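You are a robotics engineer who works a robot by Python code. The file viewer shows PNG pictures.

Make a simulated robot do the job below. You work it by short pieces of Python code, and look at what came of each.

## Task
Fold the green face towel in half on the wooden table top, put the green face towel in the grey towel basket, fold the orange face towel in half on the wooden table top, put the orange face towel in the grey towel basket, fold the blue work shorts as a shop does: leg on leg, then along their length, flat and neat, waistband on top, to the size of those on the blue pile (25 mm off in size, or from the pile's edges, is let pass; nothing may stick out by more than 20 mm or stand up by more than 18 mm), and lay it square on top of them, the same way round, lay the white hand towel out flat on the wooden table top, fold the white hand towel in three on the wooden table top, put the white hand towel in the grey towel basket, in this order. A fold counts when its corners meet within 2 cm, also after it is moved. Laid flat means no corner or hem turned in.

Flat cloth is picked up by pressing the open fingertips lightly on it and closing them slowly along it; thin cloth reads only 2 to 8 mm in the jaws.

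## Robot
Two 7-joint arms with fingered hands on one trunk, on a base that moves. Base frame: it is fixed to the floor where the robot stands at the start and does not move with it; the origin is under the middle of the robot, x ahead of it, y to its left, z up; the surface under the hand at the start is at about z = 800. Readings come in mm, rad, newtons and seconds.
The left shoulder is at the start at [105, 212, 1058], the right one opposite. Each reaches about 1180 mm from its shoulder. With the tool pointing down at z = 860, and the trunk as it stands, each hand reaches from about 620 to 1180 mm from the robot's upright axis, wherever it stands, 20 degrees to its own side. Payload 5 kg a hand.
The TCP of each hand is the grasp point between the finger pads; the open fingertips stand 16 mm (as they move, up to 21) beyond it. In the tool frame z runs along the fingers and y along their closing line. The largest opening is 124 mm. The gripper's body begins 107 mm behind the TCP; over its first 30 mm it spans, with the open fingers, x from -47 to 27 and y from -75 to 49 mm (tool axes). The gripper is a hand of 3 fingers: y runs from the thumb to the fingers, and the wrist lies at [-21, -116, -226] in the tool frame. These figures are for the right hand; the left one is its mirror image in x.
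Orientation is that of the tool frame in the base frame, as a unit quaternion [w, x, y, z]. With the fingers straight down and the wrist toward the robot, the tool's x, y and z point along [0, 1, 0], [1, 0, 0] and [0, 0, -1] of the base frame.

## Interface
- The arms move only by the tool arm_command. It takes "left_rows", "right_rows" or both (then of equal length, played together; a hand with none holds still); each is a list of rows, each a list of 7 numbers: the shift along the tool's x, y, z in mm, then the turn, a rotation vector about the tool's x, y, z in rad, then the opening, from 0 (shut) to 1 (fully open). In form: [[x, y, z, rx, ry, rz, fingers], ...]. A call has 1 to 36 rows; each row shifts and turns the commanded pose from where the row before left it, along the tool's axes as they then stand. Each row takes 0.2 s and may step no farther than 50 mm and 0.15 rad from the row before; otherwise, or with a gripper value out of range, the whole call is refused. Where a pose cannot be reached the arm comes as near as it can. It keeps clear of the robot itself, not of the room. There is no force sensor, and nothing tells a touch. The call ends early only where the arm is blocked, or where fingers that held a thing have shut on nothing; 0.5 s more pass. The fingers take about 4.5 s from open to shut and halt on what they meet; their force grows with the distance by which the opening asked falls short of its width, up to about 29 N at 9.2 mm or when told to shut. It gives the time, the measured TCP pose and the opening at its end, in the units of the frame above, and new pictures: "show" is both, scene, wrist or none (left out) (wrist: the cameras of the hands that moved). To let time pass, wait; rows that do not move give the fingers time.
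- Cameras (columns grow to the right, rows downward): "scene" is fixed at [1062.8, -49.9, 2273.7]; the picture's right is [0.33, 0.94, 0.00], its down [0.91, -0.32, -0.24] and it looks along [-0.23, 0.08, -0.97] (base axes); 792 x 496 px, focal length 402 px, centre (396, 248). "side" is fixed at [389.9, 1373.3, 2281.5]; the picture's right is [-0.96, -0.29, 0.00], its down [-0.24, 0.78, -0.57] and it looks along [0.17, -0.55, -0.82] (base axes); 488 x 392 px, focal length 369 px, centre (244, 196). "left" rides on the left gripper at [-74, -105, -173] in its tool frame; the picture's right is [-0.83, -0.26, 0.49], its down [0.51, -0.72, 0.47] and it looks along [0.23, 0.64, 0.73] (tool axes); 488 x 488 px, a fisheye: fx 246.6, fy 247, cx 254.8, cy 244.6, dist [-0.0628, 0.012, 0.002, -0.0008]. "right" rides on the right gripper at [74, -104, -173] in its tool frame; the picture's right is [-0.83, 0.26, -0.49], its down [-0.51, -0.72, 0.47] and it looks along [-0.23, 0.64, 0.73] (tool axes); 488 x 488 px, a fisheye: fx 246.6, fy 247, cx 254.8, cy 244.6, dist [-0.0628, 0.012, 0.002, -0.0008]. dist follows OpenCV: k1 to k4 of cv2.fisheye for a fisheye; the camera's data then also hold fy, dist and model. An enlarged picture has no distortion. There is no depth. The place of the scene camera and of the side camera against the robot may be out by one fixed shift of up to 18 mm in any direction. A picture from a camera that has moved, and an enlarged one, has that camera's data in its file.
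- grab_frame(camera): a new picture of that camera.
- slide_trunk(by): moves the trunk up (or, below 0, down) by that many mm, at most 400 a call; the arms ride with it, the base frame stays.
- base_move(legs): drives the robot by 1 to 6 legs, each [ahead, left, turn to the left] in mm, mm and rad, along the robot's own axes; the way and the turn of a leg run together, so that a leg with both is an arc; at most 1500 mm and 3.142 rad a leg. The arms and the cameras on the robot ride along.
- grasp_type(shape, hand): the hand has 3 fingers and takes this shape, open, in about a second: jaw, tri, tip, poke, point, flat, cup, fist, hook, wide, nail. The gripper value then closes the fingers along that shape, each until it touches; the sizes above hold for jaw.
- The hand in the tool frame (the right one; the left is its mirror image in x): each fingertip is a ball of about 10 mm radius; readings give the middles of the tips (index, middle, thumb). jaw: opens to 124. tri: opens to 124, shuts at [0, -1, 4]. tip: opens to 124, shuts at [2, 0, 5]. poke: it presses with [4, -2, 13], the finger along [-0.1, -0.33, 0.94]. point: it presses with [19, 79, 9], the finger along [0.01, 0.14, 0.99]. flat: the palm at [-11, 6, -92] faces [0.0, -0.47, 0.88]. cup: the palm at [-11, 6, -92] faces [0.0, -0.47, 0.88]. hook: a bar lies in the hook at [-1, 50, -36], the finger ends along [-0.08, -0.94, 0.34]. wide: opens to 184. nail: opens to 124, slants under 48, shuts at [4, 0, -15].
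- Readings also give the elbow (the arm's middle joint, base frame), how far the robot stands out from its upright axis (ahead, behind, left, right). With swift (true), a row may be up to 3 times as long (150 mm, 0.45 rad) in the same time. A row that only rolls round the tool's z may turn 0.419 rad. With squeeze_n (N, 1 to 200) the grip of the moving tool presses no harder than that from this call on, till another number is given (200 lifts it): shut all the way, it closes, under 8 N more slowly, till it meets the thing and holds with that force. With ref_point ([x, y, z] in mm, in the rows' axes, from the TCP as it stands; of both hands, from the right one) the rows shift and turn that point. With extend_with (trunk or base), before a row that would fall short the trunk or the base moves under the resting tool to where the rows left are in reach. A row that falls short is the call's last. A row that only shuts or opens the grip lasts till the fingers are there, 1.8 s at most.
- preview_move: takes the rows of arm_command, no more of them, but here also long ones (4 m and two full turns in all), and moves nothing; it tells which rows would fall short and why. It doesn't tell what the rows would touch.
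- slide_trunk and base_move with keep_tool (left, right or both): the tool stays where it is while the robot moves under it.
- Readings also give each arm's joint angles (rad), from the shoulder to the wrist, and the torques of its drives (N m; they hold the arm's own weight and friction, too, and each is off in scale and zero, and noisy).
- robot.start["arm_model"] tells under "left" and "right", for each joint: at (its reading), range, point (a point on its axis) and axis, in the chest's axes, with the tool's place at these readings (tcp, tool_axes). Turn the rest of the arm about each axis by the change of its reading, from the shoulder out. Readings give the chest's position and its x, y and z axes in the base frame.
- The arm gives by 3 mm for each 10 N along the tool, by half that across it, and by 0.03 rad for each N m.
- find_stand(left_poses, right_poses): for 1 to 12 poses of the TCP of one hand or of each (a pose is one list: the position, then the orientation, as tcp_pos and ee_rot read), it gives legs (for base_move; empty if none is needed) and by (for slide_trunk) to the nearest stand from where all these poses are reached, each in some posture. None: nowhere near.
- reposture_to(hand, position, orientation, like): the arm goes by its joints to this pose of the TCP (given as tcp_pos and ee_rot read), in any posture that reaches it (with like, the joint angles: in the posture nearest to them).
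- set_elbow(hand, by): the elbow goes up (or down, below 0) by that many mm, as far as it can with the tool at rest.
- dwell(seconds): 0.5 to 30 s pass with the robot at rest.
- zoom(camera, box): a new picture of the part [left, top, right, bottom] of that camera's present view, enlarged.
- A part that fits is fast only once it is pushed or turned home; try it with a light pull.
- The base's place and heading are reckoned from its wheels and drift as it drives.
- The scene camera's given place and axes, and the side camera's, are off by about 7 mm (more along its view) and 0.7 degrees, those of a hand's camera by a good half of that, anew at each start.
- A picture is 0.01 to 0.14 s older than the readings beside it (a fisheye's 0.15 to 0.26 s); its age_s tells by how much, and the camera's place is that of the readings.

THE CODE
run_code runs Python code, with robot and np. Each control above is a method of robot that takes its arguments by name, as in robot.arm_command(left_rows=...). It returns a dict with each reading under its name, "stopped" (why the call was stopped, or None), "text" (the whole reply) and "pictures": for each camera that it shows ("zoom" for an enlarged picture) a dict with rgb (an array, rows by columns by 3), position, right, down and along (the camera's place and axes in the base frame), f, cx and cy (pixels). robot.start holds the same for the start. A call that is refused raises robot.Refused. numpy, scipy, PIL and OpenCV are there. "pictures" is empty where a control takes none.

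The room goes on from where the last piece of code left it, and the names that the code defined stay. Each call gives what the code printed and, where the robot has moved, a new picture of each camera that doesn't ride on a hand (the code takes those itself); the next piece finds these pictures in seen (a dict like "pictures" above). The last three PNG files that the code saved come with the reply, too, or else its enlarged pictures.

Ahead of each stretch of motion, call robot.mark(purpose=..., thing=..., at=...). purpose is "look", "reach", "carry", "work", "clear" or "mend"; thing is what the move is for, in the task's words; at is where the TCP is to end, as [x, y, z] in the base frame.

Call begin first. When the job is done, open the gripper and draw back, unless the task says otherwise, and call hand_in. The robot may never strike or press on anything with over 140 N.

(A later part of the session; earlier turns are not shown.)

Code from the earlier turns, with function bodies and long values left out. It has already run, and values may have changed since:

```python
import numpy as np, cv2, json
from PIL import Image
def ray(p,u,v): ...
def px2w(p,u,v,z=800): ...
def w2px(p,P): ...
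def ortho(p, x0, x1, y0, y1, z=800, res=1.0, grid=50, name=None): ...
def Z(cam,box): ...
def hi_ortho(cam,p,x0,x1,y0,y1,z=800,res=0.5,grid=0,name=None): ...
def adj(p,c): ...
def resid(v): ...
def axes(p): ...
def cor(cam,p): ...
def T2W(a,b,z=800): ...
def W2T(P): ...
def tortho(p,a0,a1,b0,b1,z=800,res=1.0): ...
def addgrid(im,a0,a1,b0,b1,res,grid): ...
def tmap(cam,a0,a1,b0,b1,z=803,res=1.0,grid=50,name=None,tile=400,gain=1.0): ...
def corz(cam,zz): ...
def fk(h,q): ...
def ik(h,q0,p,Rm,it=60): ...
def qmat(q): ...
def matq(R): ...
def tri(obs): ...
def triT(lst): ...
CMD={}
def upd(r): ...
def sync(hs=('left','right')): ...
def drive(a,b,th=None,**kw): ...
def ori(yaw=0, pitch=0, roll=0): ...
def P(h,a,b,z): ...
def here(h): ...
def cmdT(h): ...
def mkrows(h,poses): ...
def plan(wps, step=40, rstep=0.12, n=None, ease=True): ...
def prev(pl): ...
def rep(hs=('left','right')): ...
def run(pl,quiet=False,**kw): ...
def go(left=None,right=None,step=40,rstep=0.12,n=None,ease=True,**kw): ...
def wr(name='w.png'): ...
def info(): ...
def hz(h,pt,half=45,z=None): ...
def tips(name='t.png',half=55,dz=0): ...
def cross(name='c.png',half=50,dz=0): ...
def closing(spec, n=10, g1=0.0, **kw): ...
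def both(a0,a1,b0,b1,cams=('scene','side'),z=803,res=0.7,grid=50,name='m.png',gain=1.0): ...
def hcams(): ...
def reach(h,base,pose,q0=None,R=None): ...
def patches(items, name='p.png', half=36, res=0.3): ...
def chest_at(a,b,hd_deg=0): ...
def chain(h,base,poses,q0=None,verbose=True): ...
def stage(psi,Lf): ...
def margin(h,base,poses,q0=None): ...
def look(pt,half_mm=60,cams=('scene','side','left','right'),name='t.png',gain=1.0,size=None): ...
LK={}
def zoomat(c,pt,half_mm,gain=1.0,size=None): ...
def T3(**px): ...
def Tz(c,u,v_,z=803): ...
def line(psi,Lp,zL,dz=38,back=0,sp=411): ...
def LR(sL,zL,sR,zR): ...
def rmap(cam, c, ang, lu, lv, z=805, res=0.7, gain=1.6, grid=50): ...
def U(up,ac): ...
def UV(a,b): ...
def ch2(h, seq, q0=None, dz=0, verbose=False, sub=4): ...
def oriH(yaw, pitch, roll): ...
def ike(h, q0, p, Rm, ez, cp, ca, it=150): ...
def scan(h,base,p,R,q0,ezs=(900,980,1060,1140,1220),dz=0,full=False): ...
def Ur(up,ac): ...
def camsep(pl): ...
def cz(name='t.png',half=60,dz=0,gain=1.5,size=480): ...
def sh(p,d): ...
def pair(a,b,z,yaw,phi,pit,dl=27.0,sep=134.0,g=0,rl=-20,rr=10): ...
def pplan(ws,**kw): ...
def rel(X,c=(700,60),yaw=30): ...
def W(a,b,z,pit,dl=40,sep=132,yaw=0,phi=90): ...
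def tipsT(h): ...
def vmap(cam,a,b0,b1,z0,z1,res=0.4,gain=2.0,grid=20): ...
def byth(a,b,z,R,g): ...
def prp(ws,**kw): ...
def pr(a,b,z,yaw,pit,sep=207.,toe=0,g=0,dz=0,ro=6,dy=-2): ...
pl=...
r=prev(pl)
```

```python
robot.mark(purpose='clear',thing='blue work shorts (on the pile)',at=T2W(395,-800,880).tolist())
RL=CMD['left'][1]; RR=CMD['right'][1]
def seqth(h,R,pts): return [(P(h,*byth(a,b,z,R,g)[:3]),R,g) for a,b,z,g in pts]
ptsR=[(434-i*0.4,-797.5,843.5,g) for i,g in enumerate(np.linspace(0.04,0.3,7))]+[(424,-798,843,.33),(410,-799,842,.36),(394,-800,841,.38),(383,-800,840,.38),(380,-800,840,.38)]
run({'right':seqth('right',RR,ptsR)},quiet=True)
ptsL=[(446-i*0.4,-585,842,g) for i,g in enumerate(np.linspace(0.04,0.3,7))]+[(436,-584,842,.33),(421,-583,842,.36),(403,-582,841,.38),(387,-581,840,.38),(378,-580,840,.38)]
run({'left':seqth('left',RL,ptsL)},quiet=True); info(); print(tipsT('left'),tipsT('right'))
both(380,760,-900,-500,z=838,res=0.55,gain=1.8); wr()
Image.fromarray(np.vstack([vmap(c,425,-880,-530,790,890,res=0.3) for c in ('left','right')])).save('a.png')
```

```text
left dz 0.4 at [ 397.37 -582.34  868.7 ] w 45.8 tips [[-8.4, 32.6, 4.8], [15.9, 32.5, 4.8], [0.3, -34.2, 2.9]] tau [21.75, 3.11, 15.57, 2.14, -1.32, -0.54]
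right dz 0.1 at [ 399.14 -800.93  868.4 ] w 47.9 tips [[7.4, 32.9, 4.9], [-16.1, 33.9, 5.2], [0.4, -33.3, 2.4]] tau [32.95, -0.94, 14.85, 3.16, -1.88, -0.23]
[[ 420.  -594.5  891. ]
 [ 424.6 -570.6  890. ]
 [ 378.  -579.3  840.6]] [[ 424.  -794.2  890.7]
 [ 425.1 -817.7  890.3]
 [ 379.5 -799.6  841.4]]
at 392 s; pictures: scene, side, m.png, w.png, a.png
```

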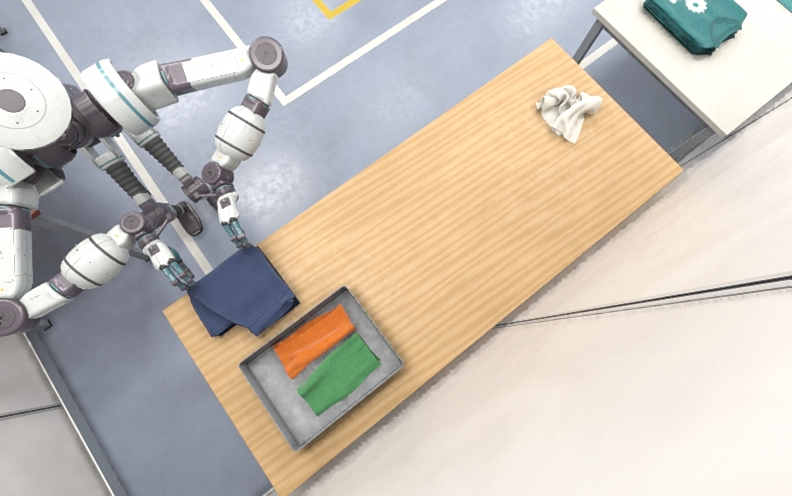

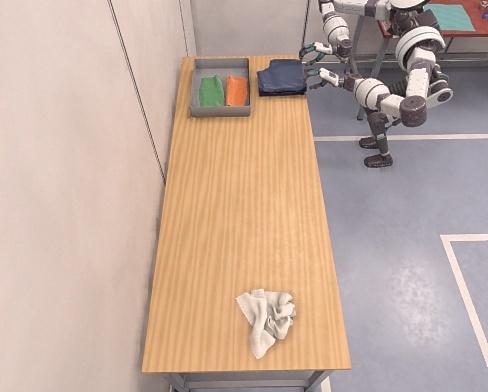

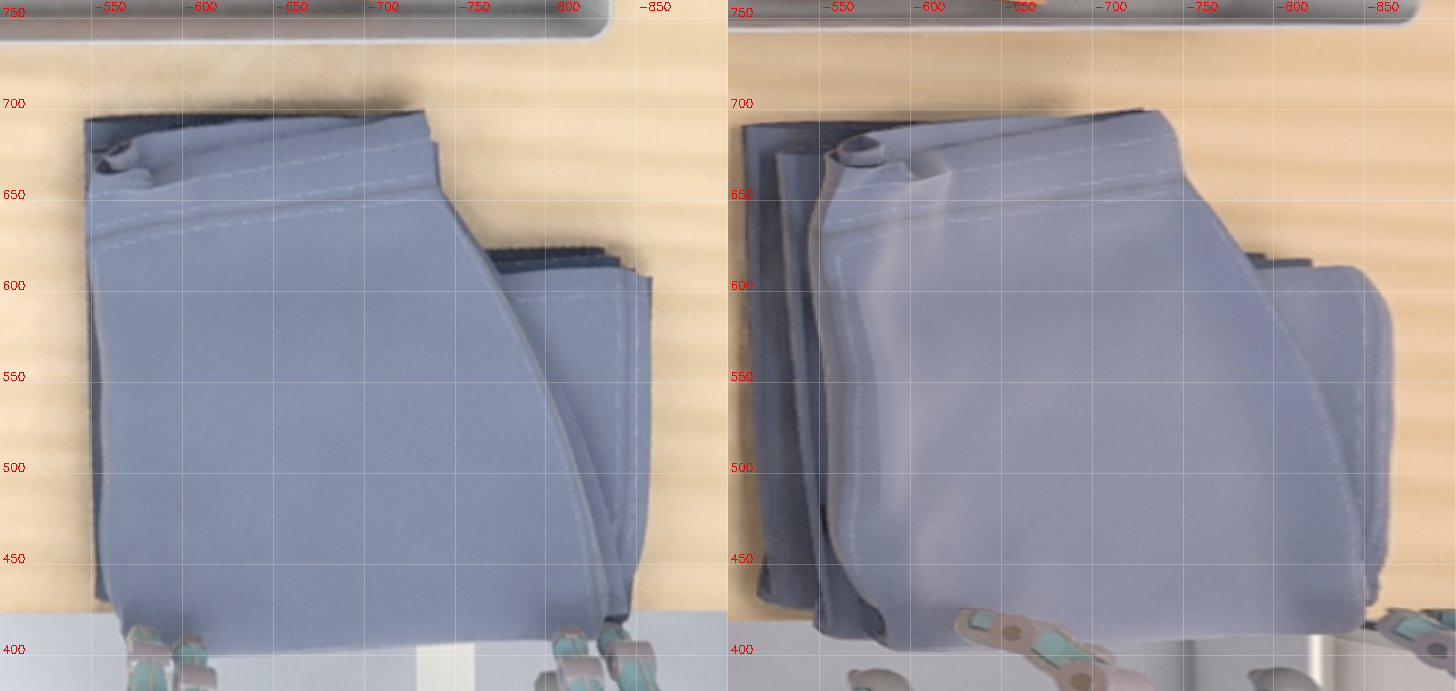

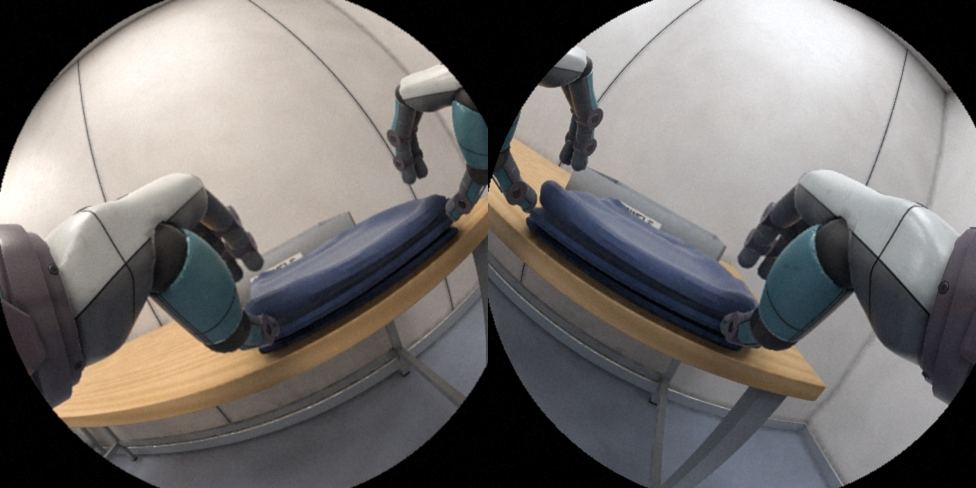

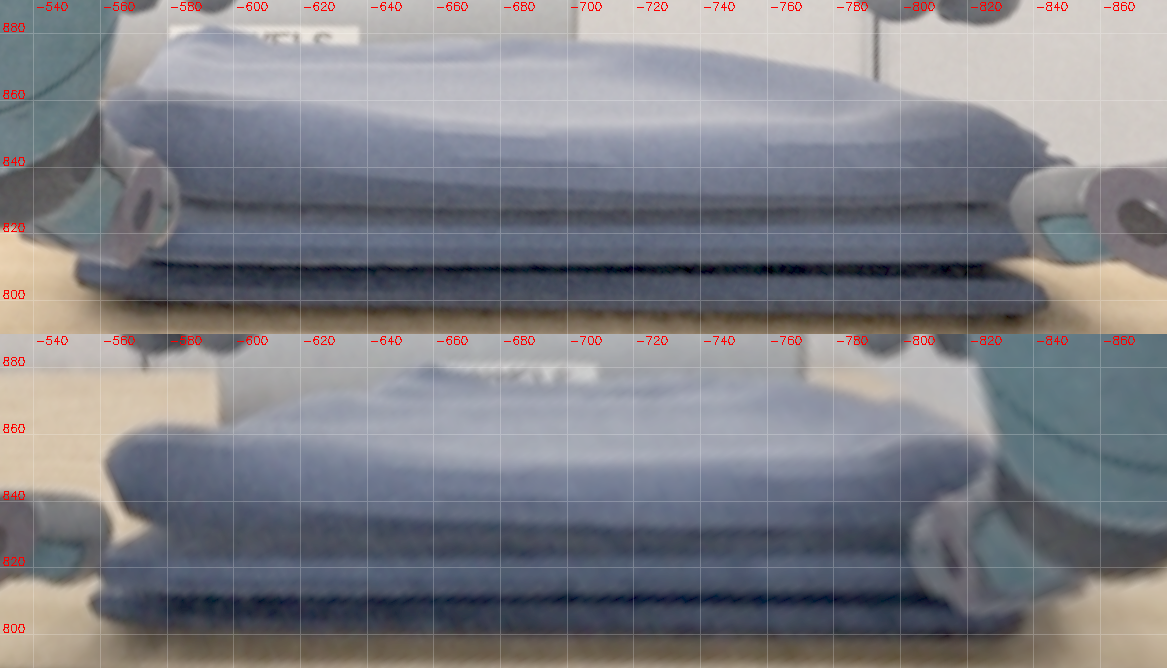

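```python
def byfi(h,a,b,z,R,g):
    hh=10+62*g; d=W2T(R@np.array([3.5 if h=='left' else -3.5,hh,5])); return (a-d[0],b-d[1],z-d[2],R,g)
robot.mark(purpose='work',thing='blue work shorts (press the fold flat)',at=T2W(400,-810,830).tolist())
RL=ori(0,28,-3); RR=ori(0,28,3)
def fw(pts,gl=0.45): 
    return dict(left=[byfi('left',*p[0],RL,gl) for p in pts],right=[byfi('right',*p[1],RR,gl) for p in pts])
w=fw([((421,-585,882),(428,-812,882)),((420,-585,858),(427,-812,858)),((419,-585,842),(426,-812,842))])
pl=plan(w,step=14); r=prev(pl); print(camsep(pl))
if 'every row is in reach' in r['text']:
    run(pl,quiet=True); upd(robot.dwell(seconds=0.8)); info(); print(tipsT('left'),tipsT('right'))
    cz(half=70,gain=2.2,size=440,dz=0,name='g.png')
    go(**fw([((421,-585,865),(428,-812,865)),((424,-600,892),(428,-800,892))]),step=16,quiet=True)
    Image.fromarray(np.vstack([vmap(c,425,-880,-530,790,890,res=0.3) for c in ('left','right')])).save('a.png')
    both(380,760,-900,-500,z=838,res=0.55,gain=1.8)
```

```text
9 rows: every row is in reach
left fingertips at the last pose, as now bent (base frame): [[562.0, -464.0, 840.0], [555.0, -440.0, 839.0], [503.0, -473.0, 810.0]]
right fingertips at the last pose, as now bent (base frame): [[630.0, -658.0, 846.0], [639.0, -680.0, 845.0], [575.0, -683.0, 816.0]]
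[115, 109, 103, 97, 93, 93, 93, 93, 93]
left dz 2.7 at [ 382.8  -587.74  831.5 ] w 56.7 tips [[-7.5, 38.0, 5.2], [14.5, 38.2, 4.5], [-0.4, -39.1, 2.8]] tau [21.32, 5.12, 11.67, 1.06, -0.35, 0.36]
right dz 3.5 at [ 388.85 -808.71  832.3 ] w 56.7 tips [[8.2, 38.4, 4.5], [-15.4, 37.8, 4.9], [0.6, -39.8, 2.6]] tau [29.25, 1.08, 12.51, 1.71, -0.36, 0.01]
[[ 418.5 -595.4  845.5]
 [ 418.8 -573.4  845.2]
 [ 349.8 -588.4  810.3]] [[ 424.5 -800.3  847.1]
 [ 424.8 -823.9  845.3]
 [ 355.1 -807.9  811. ]]
at 397 s; pictures: scene, side, g.png, a.png, m.png
```

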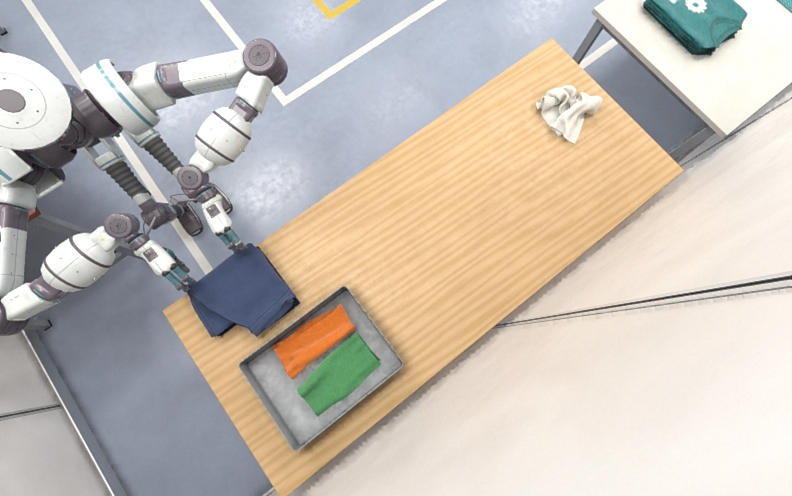

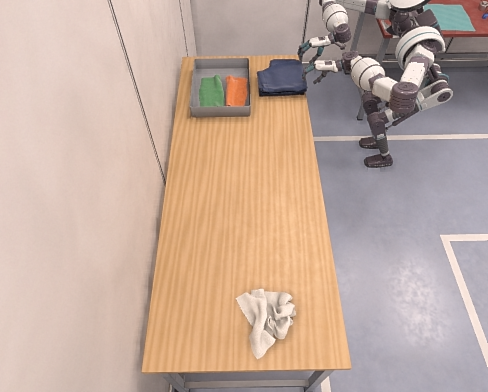

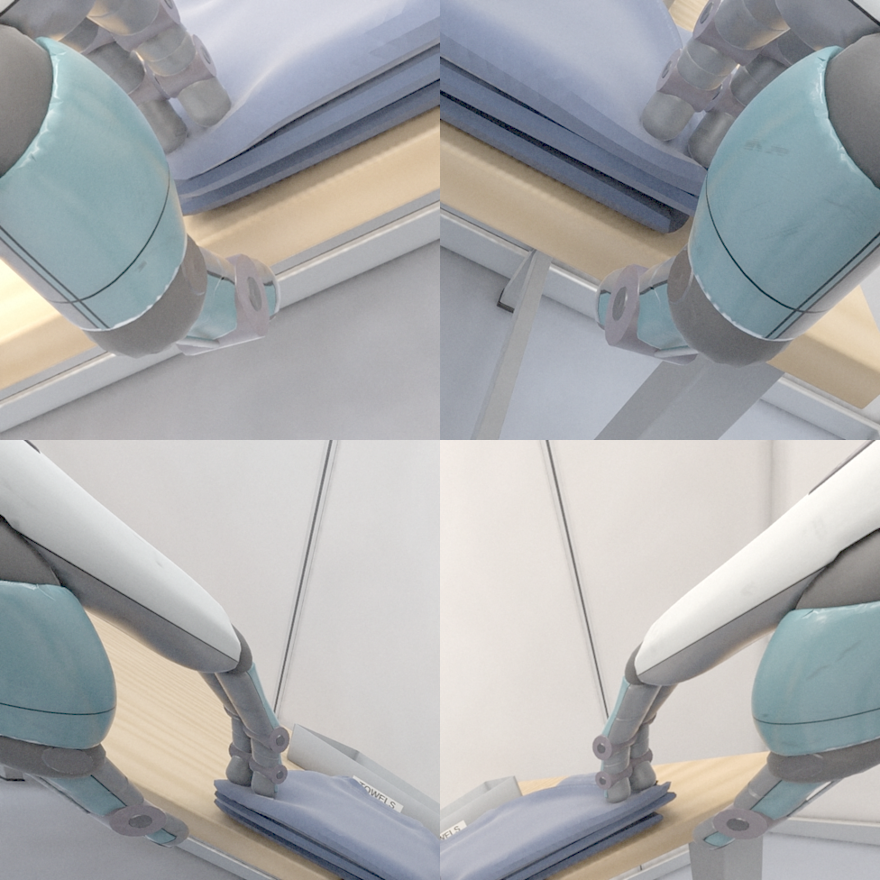

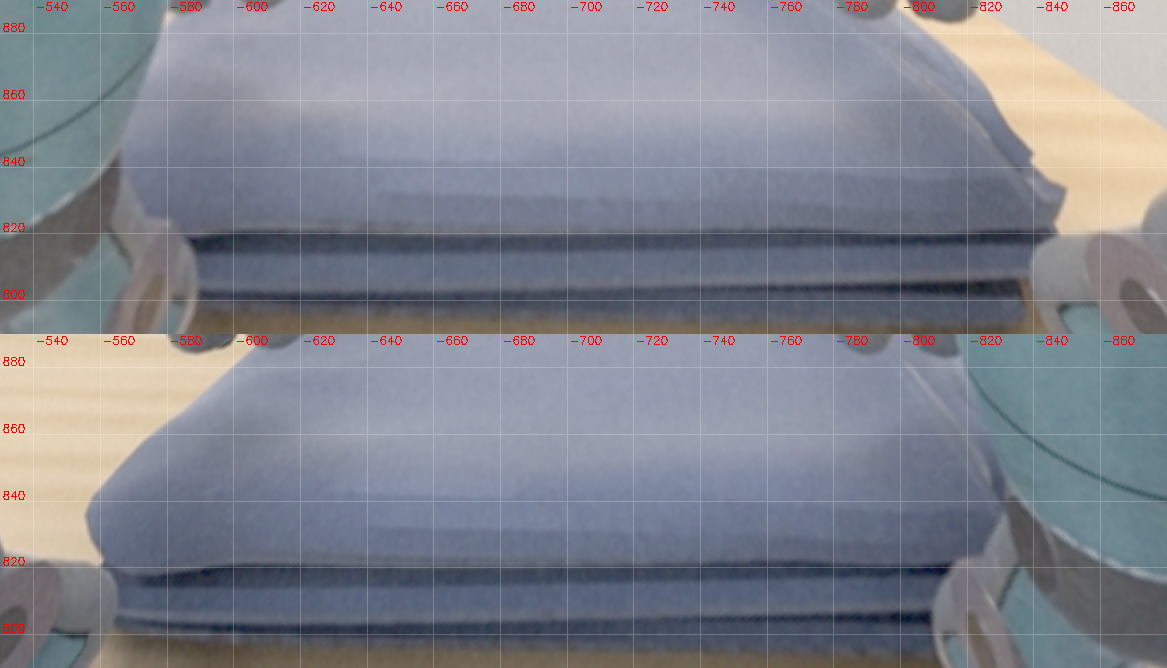

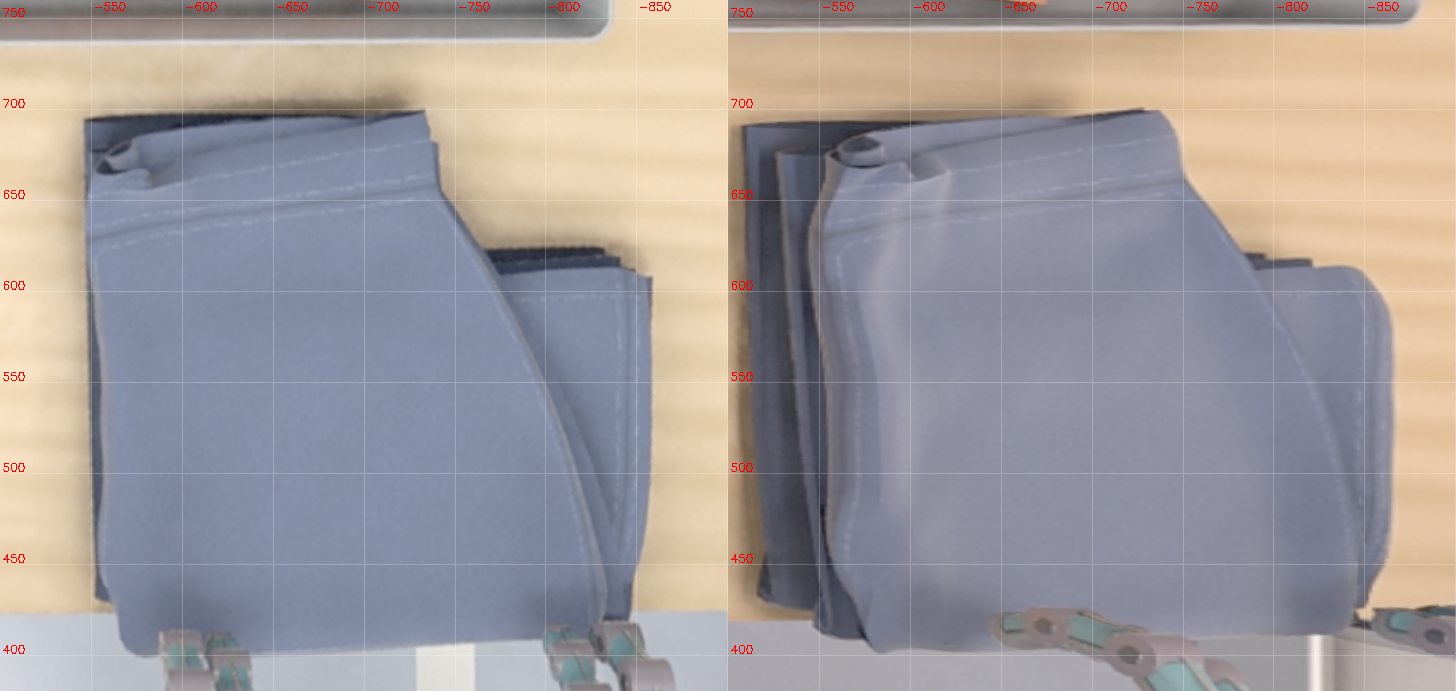

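```python
robot.mark(purpose='work',thing='blue work shorts (pat flat on the pile)',at=T2W(630,-747,843).tolist())
RL1=ori(2,0,-4); RR1=ori(17,0,2); RL2=ori(2,-2,-5); RR2=ori(28,-2,3)
pl=plan({'left':[(450,-582,900,ori(1,12,-4),0.52),(512,-578,882,RL1,0.52),(515,-577,862,RL1,0.52),(515,-577,848.5,RL1,0.52)],
         'right':[(455,-800,900,ori(10,12,3),0.52),(514,-794,882,RR1,0.52),(517,-793,862,RR1,0.52),(517,-793,848.5,RR1,0.52)]},step=18)
print(camsep(pl)); r=prev(pl)
if 'every row is in reach' in r['text']:
    run(pl,quiet=True); info()
    pl=plan({'left':[(516,-577,880,RL1,0.52),(570,-576,890,RL2,0.42),(624,-574,880,RL2,0.38),(626,-574,860,RL2,0.38),(626,-574,845,RL2,0.38)],
         'right':[(518,-793,880,RR1,0.52),(570,-772,890,RR2,0.48),(624,-746,880,RR2,0.45),(626,-745,860,RR2,0.45),(626,-745,845,RR2,0.45)]},step=18)
    print(camsep(pl)); r=prev(pl)
    if 'every row is in reach' in r['text']:
        run(pl,quiet=True); info(); cz(half=70,gain=2.2,size=440,dz=8,name='g.png')
```

```text
[73, 87, 99, 109, 116, 118, 118, 118, 118, 118, 118, 118]
12 rows: every row is in reach
left fingertips at the last pose, as now bent (base frame): [[691.0, -409.0, 844.0], [682.0, -388.0, 843.0], [615.0, -427.0, 846.0]]
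right fingertips at the last pose, as now bent (base frame): [[745.0, -594.0, 849.0], [759.0, -614.0, 848.0], [687.0, -644.0, 851.0]]
left dz 2.8 at [ 514.1  -576.58  851.3 ] w 63.4 tips [[-7.9, 41.4, 4.8], [15.2, 41.6, 5.4], [0.3, -43.8, 3.2]] tau [32.22, 6.33, 16.87, -5.87, -0.6, 0.74]
right dz 5.1 at [ 516.81 -793.16  853.6 ] w 63.8 tips [[8.1, 40.9, 5.9], [-16.0, 40.4, 4.0], [0.1, -43.0, 3.4]] tau [36.26, -0.49, 13.4, 0.62, -0.35, 0.3]
[118, 118, 122, 124, 125, 126, 119, 112, 105, 102, 101, 101, 101]
13 rows: every row is in reach
left fingertips at the last pose, as now bent (base frame): [[800.0, -372.0, 839.0], [792.0, -350.0, 837.0], [717.0, -393.0, 844.0]]
right fingertips at the last pose, as now bent (base frame): [[832.0, -509.0, 844.0], [849.0, -526.0, 844.0], [779.0, -574.0, 849.0]]
left dz 6.5 at [ 625.69 -573.52  851.5 ] w 48.4 tips [[-8.0, 33.2, 4.8], [15.3, 33.0, 3.9], [0.4, -34.0, 2.4]] tau [35.33, 4.03, 13.83, -5.21, -0.21, 0.19]
right dz 7.4 at [ 625.62 -745.02  852.4 ] w 56.6 tips [[7.8, 38.4, 4.9], [-16.6, 37.1, 4.7], [0.0, -39.1, 4.2]] tau [40.29, -1.16, 11.89, 1.17, 0.08, 0.24]
at 403 s; pictures: scene, side, g.png
```

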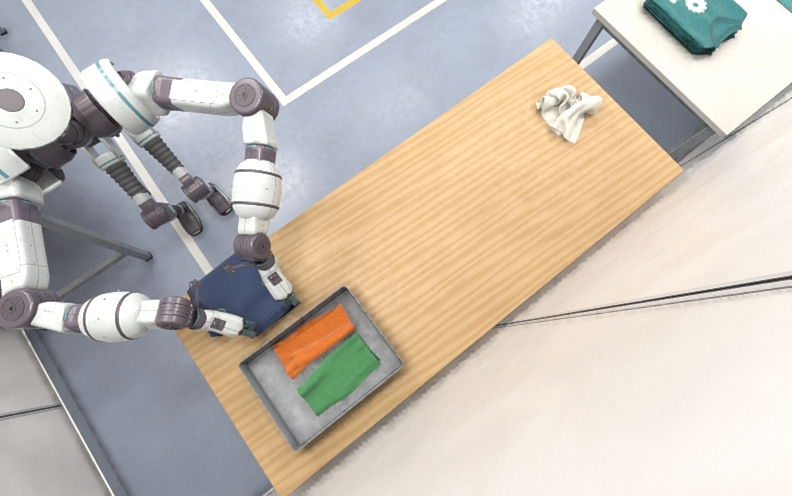

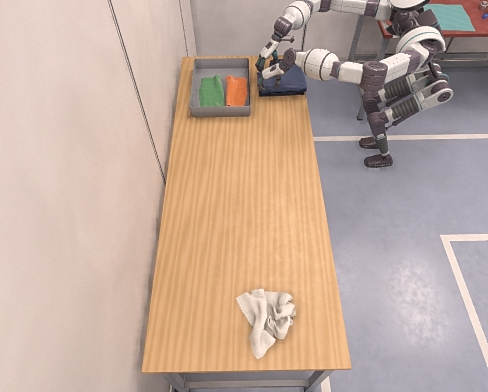

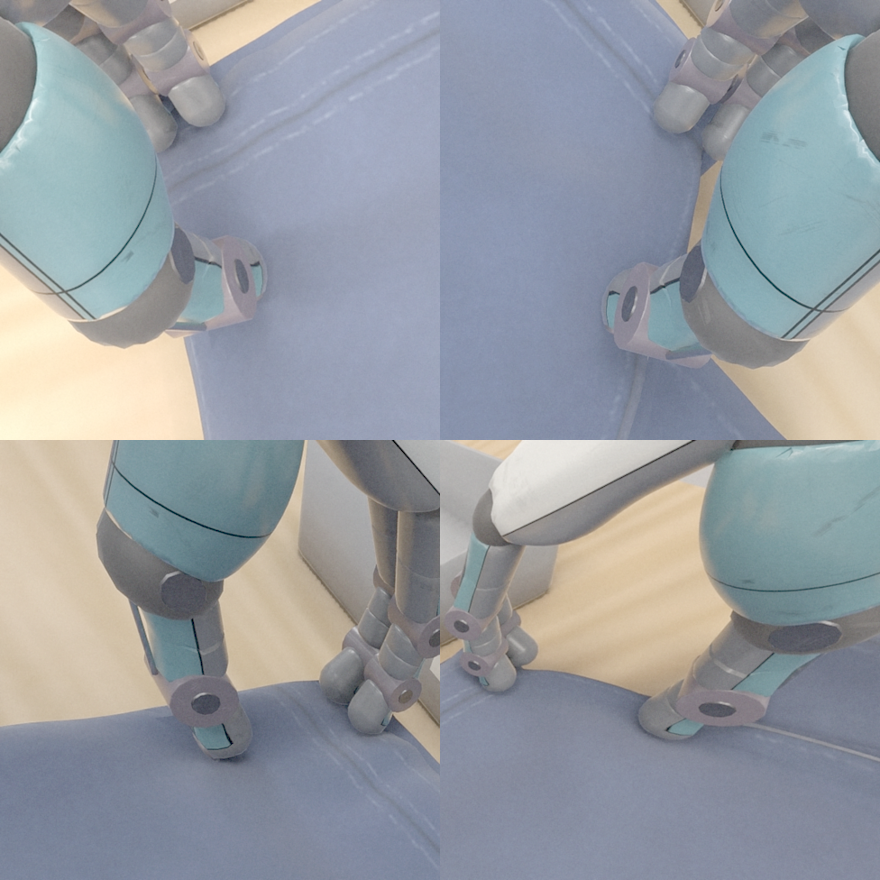

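```python
robot.mark(purpose='clear',thing='blue work shorts (on the pile)',at=T2W(400,-860,905).tolist())
pl=plan({'left':[(625,-574,885,RL2,0.38),(520,-550,915,ori(0,25,-2),0.4),(400,-520,905,ori(-5,52,0),0.4)],
         'right':[(625,-745,885,RR2,0.45),(520,-810,915,ori(14,25,2),0.42),(400,-860,905,ori(5,52,0),0.4)]},step=32)
r=prev(pl)
if 'every row is in reach' in r['text']:
    run(pl,quiet=True); info()
    both(380,760,-900,-500,z=845,res=0.5,gain=1.9)
    ims=[zoomat(c,(540,-700,845),150,2.2,760) for c in ('left','right')]
    Image.fromarray(np.hstack(ims)).save('a.png'); print([W2T(LK[c]['position']) for c in ('left','right')])
```

```text
13 rows: every row is in reach
left fingertips at the last pose, as now bent (base frame): [[551.0, -397.0, 928.0], [545.0, -374.0, 929.0], [507.0, -398.0, 876.0]]
right fingertips at the last pose, as now bent (base frame): [[650.0, -703.0, 937.0], [659.0, -725.0, 937.0], [608.0, -728.0, 877.0]]
left dz 0.6 at [ 400.28 -519.03  905.6 ] w 45.9 tips [[-9.2, 34.7, 6.4], [14.9, 33.4, 5.2], [-0.4, -34.5, 3.8]] tau [19.12, 4.3, 15.42, 1.29, -1.38, -0.44]
right dz 0.7 at [ 399.65 -859.65  905.7 ] w 50.8 tips [[8.3, 34.8, 5.4], [-15.2, 34.8, 4.1], [0.3, -36.6, 3.6]] tau [29.59, 1.79, 14.25, 3.31, -1.96, -0.13]
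[array([ 190.25, -571.75,  932.01]), array([ 195.31, -806.68,  928.6 ])]
at 406 s; pictures: scene, side, m.png, a.png
```

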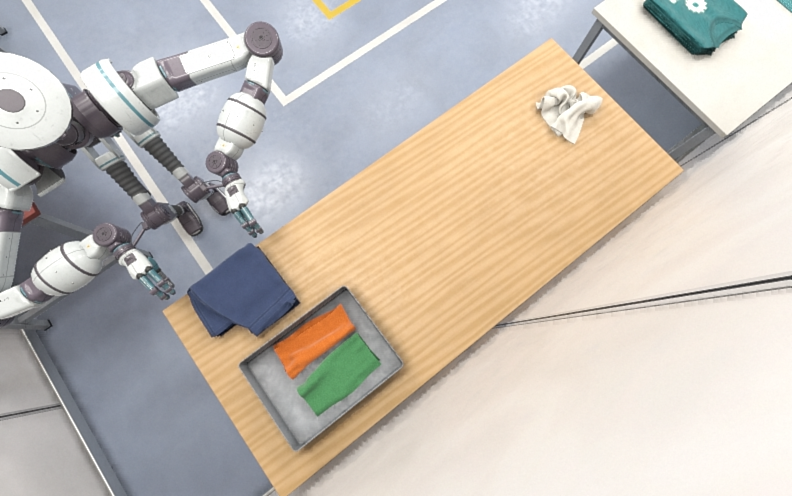

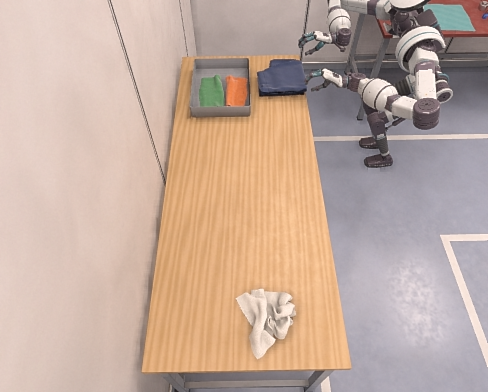

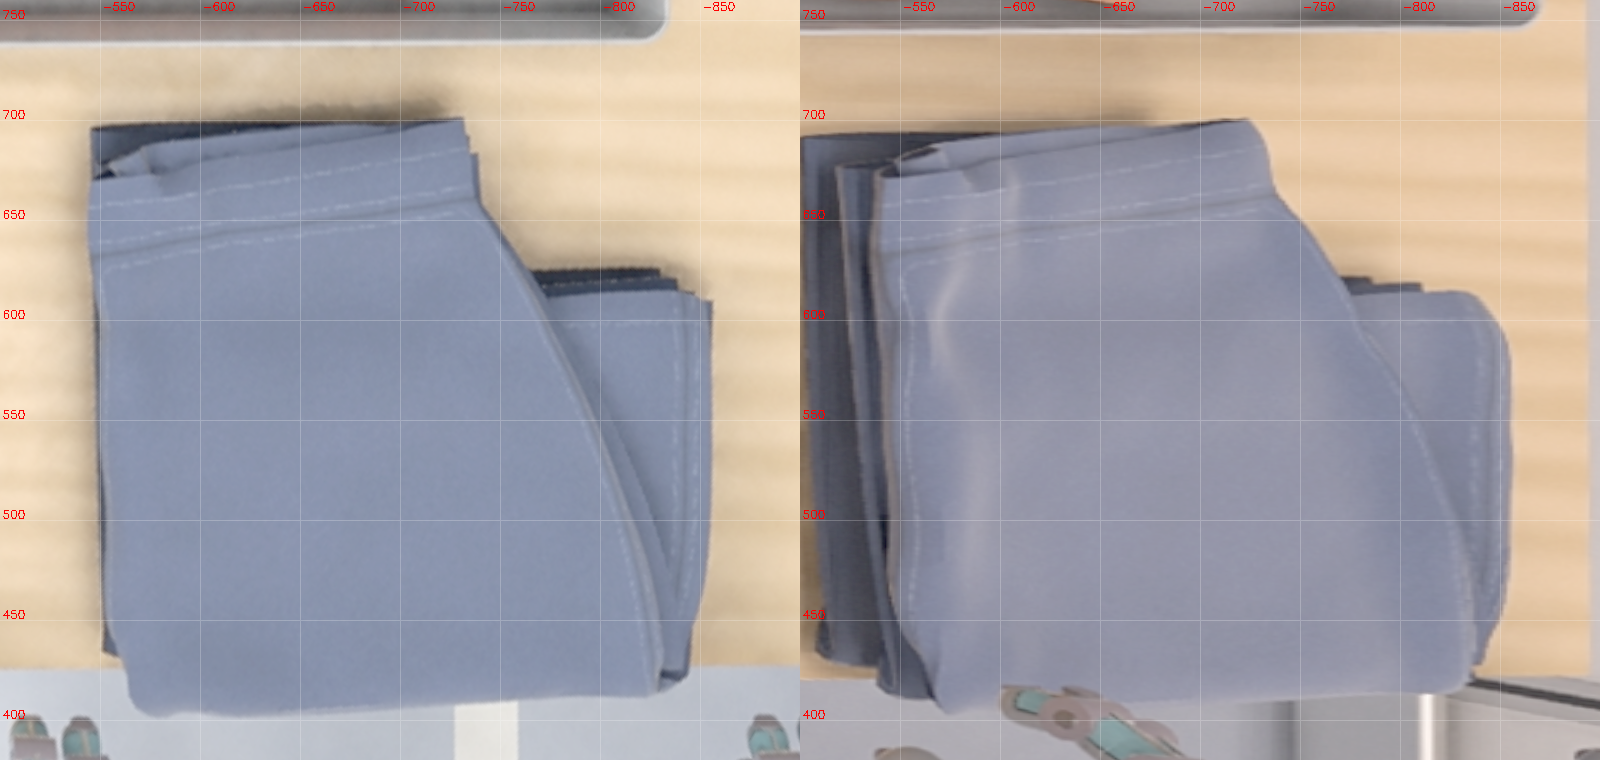

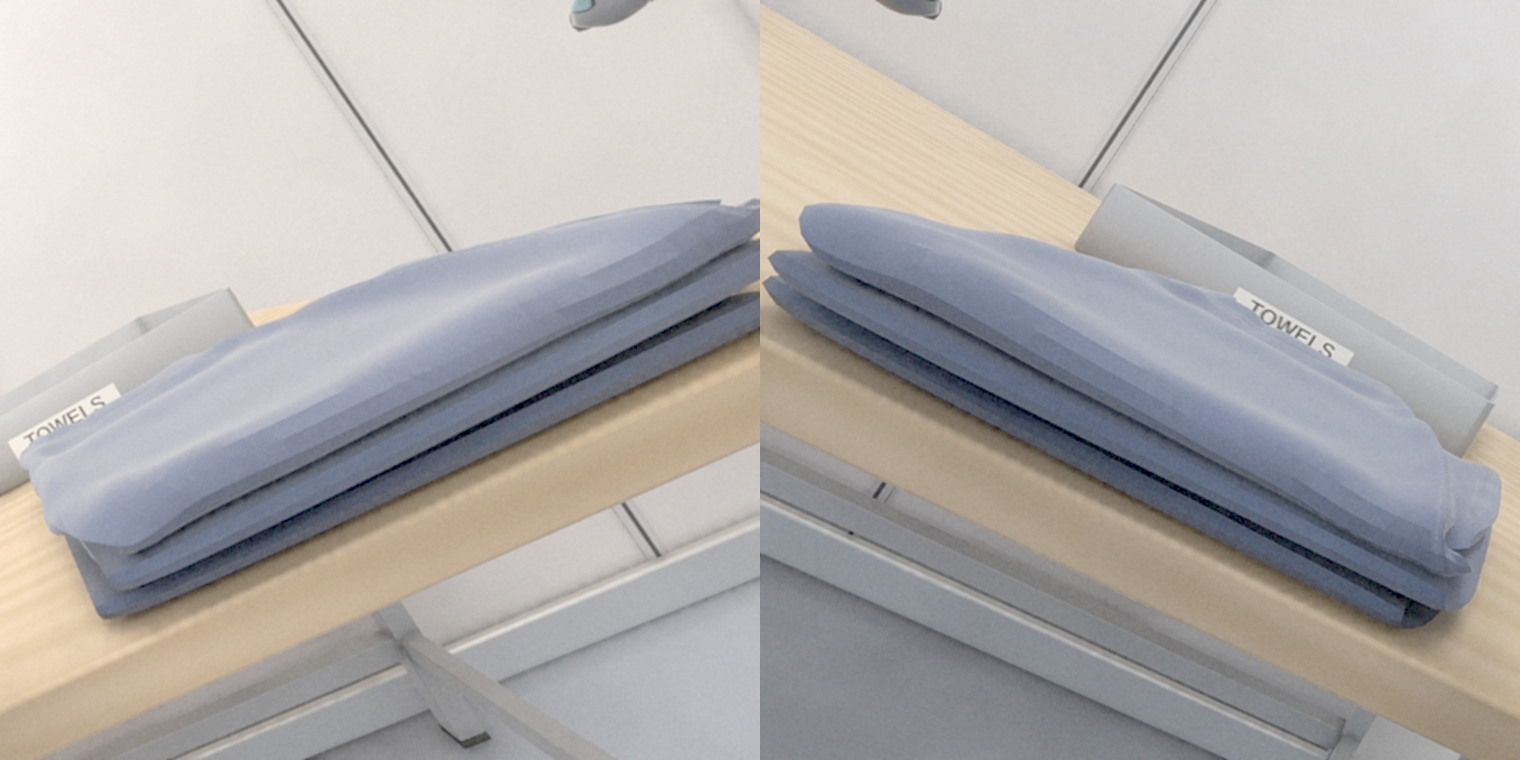

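```python
robot.mark(purpose='work',thing='blue work shorts (trim the length to the pile)',at=T2W(625,-712,830).tolist())
RR=ori(4,-10,0)
def fi(a,b,z,R=None,g=0.98): return byfi('right',a,b,z,RR if R is None else R,g)
pl=plan({'right':[fi(600,-770,935,ori(4,20,0),0.8),fi(705,-708,905),fi(713,-707,872)]},step=30)
r=prev(pl)
if 'every row is in reach' in r['text']:
    run(pl,quiet=True); upd(robot.dwell(seconds=0.6)); info(); print(tipsT('right'))
    look((712,-705,860),55,gain=2.0,size=500)
```

```text
14 rows: every row is in reach
right fingertips at the last pose, as now bent (base frame): [[844.0, -483.0, 884.0], [853.0, -506.0, 884.0], [781.0, -517.0, 897.0]]
left dz 0.6 at [ 400.19 -519.    905.6 ] w 45.9 tips [[-9.2, 34.7, 6.4], [14.9, 33.4, 5.2], [-0.4, -34.5, 3.8]] tau [18.05, 2.74, 14.44, 1.82, -1.4, -0.5]
right dz 0.4 at [ 643.84 -708.49  889.6 ] w 119.8 tips [[8.6, 70.3, 3.3], [-16.1, 71.1, 4.5], [-0.5, -70.7, 3.4]] tau [50.0, 0.01, 16.11, 2.86, -0.67, 0.9]
[[ 711.6 -694.8  874. ]
 [ 714.  -719.4  872.6]
 [ 573.9 -714.2  898.7]]
at 410 s; pictures: scene, side, t.png
```

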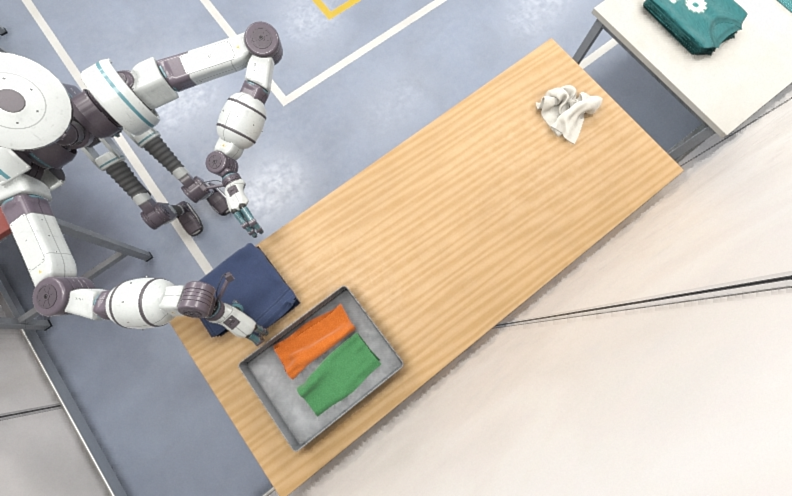

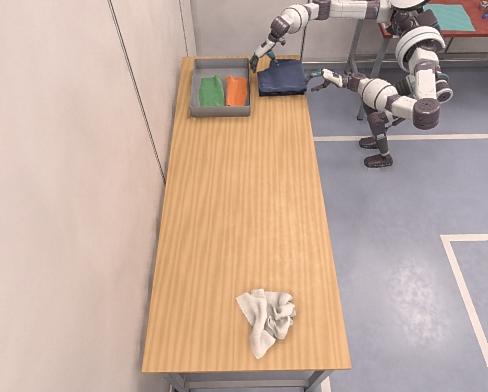

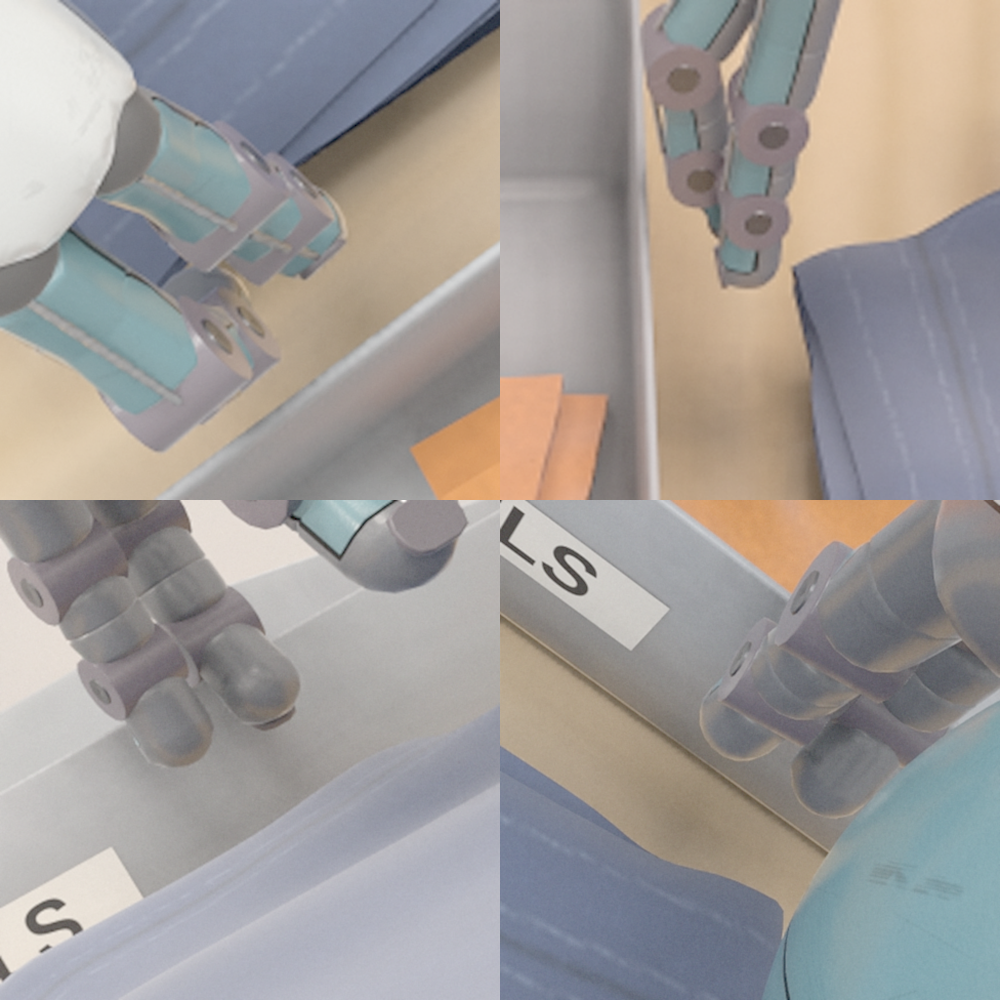

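```python
RR=ori(2,-7.5,0)
go(right=[fi(711,-706,855),fi(710.5,-706,837)],step=10,quiet=True)
go(right=[fi(696,-706,837)],n=6,quiet=True); info(); print(tipsT('right'))
look((695,-705,840),55,gain=2.0,size=480)
both(380,760,-900,-500,z=845,res=0.5,gain=1.9)
```

```text
left dz 0.6 at [ 400.19 -519.    905.6 ] w 45.9 tips [[-9.2, 34.7, 6.4], [14.9, 33.4, 5.2], [-0.4, -34.5, 3.8]] tau [18.76, 3.78, 14.83, 2.02, -1.38, -0.59]
right dz 0.6 at [ 626.45 -705.47  851.8 ] w 119.8 tips [[8.6, 70.3, 3.3], [-16.1, 71.1, 4.5], [-0.5, -70.7, 3.4]] tau [49.26, -0.02, 15.86, 2.24, -0.83, 0.82]
[[ 695.4 -694.5  839.5]
 [ 696.9 -719.1  838.2]
 [ 556.  -708.4  857.5]]
at 413 s; pictures: scene, side, t.png, m.png
```

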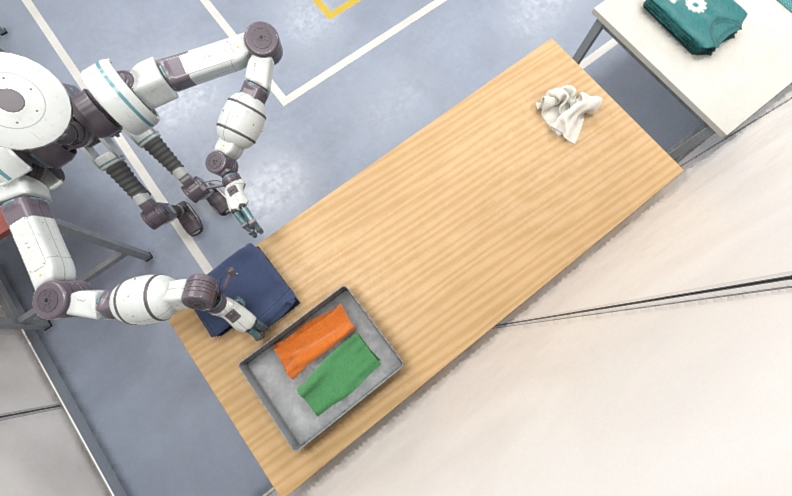

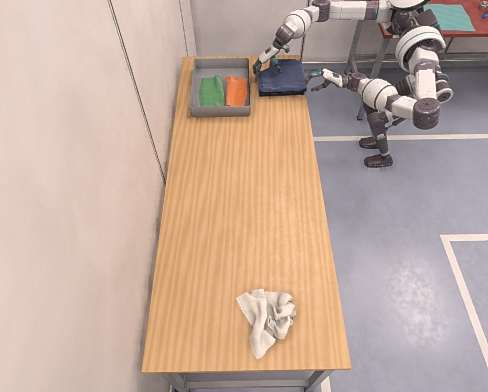

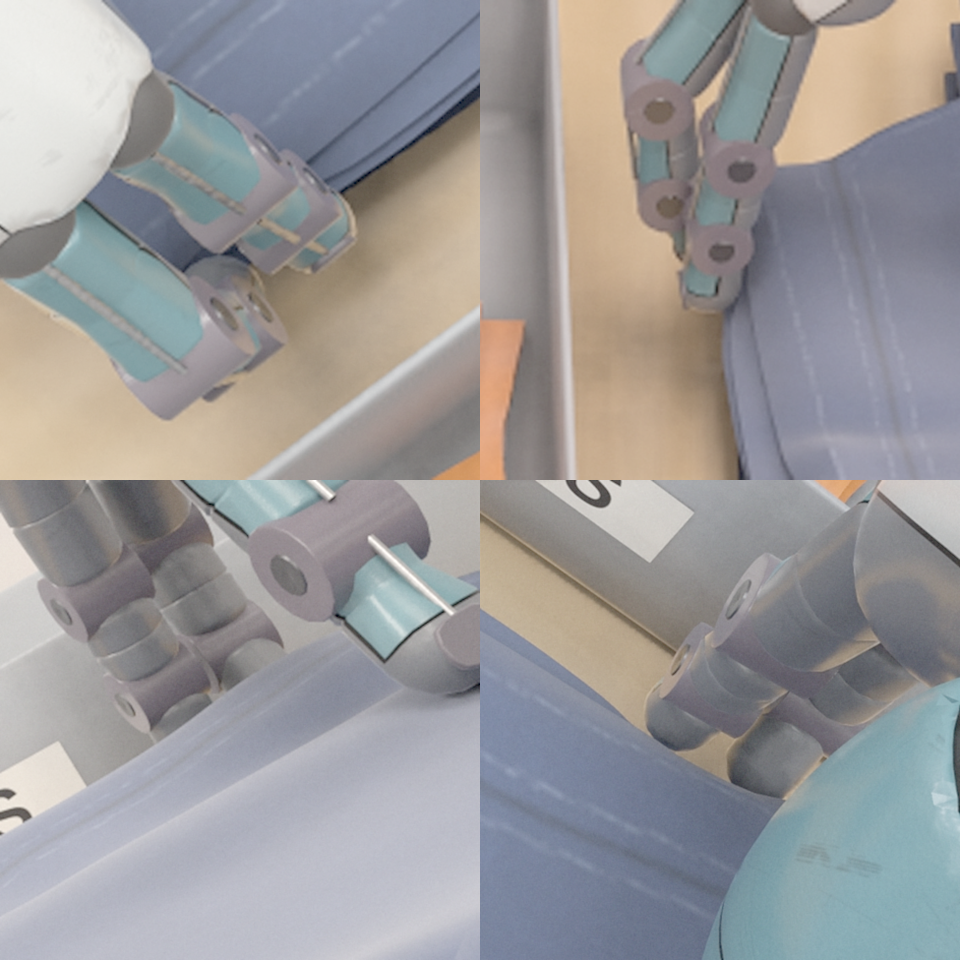

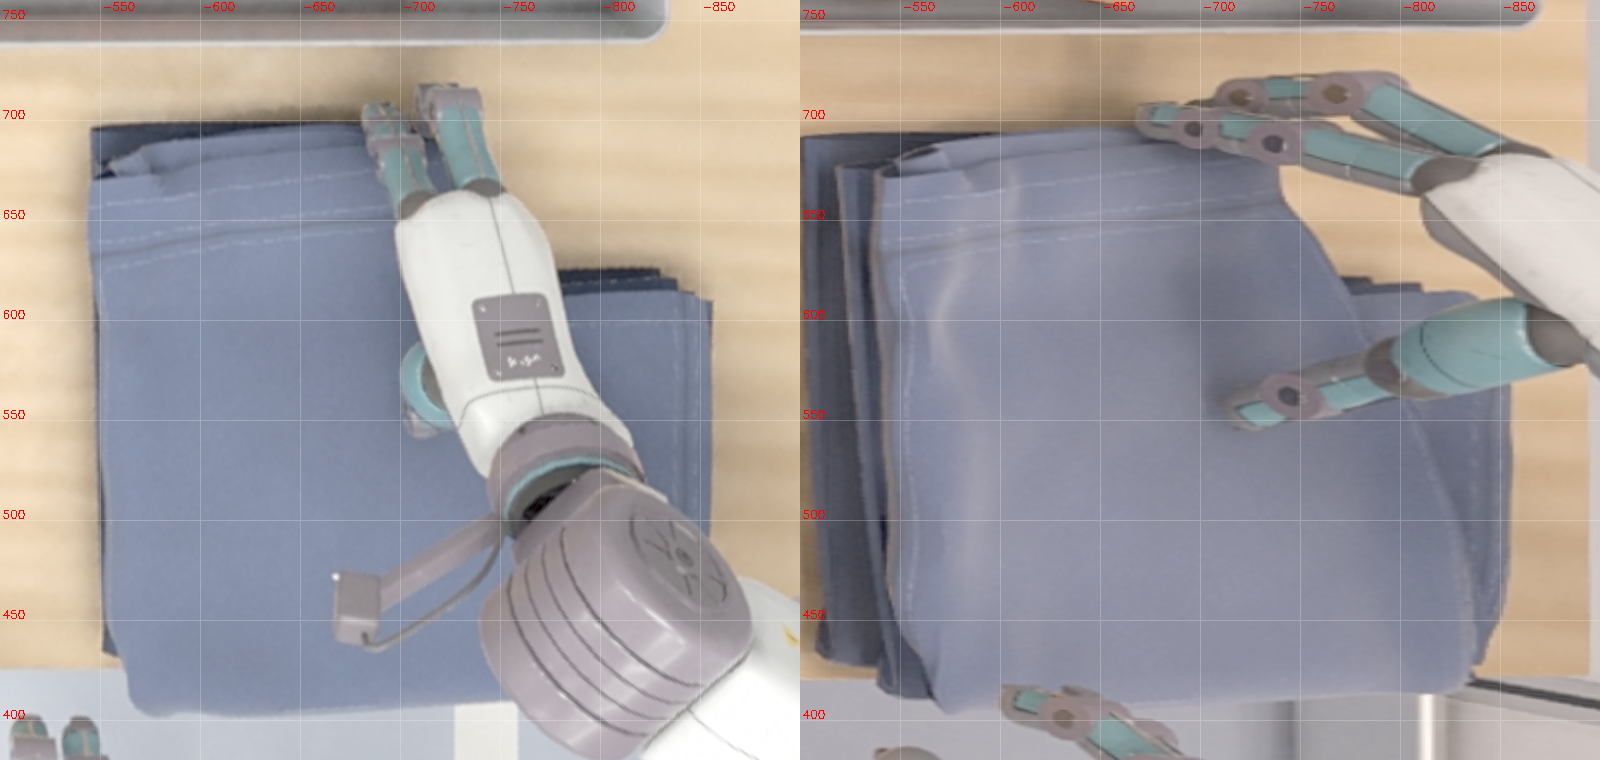

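```python
go(right=[fi(685.5,-706,838)],n=5,quiet=True); info(); print(tipsT('right'))
look((670,-705,845),70,gain=2.0,size=480)
both(380,760,-900,-500,z=845,res=0.5,gain=1.9)
```

```text
left dz 0.6 at [ 400.25 -519.12  905.6 ] w 45.9 tips [[-9.2, 34.7, 6.4], [14.9, 33.4, 5.2], [-0.4, -34.5, 3.8]] tau [19.16, 3.03, 14.3, 1.67, -1.46, -0.65]
right dz 0.6 at [ 616.   -705.04  852.8 ] w 120.0 tips [[8.6, 70.3, 3.3], [-16.1, 71.1, 4.5], [-0.5, -70.7, 3.4]] tau [47.83, 0.9, 17.19, 3.4, -0.72, 0.56]
[[ 685.  -693.8  840.7]
 [ 686.5 -718.5  839.4]
 [ 545.5 -708.2  858.3]]
at 414 s; pictures: scene, side, t.png, m.png
```

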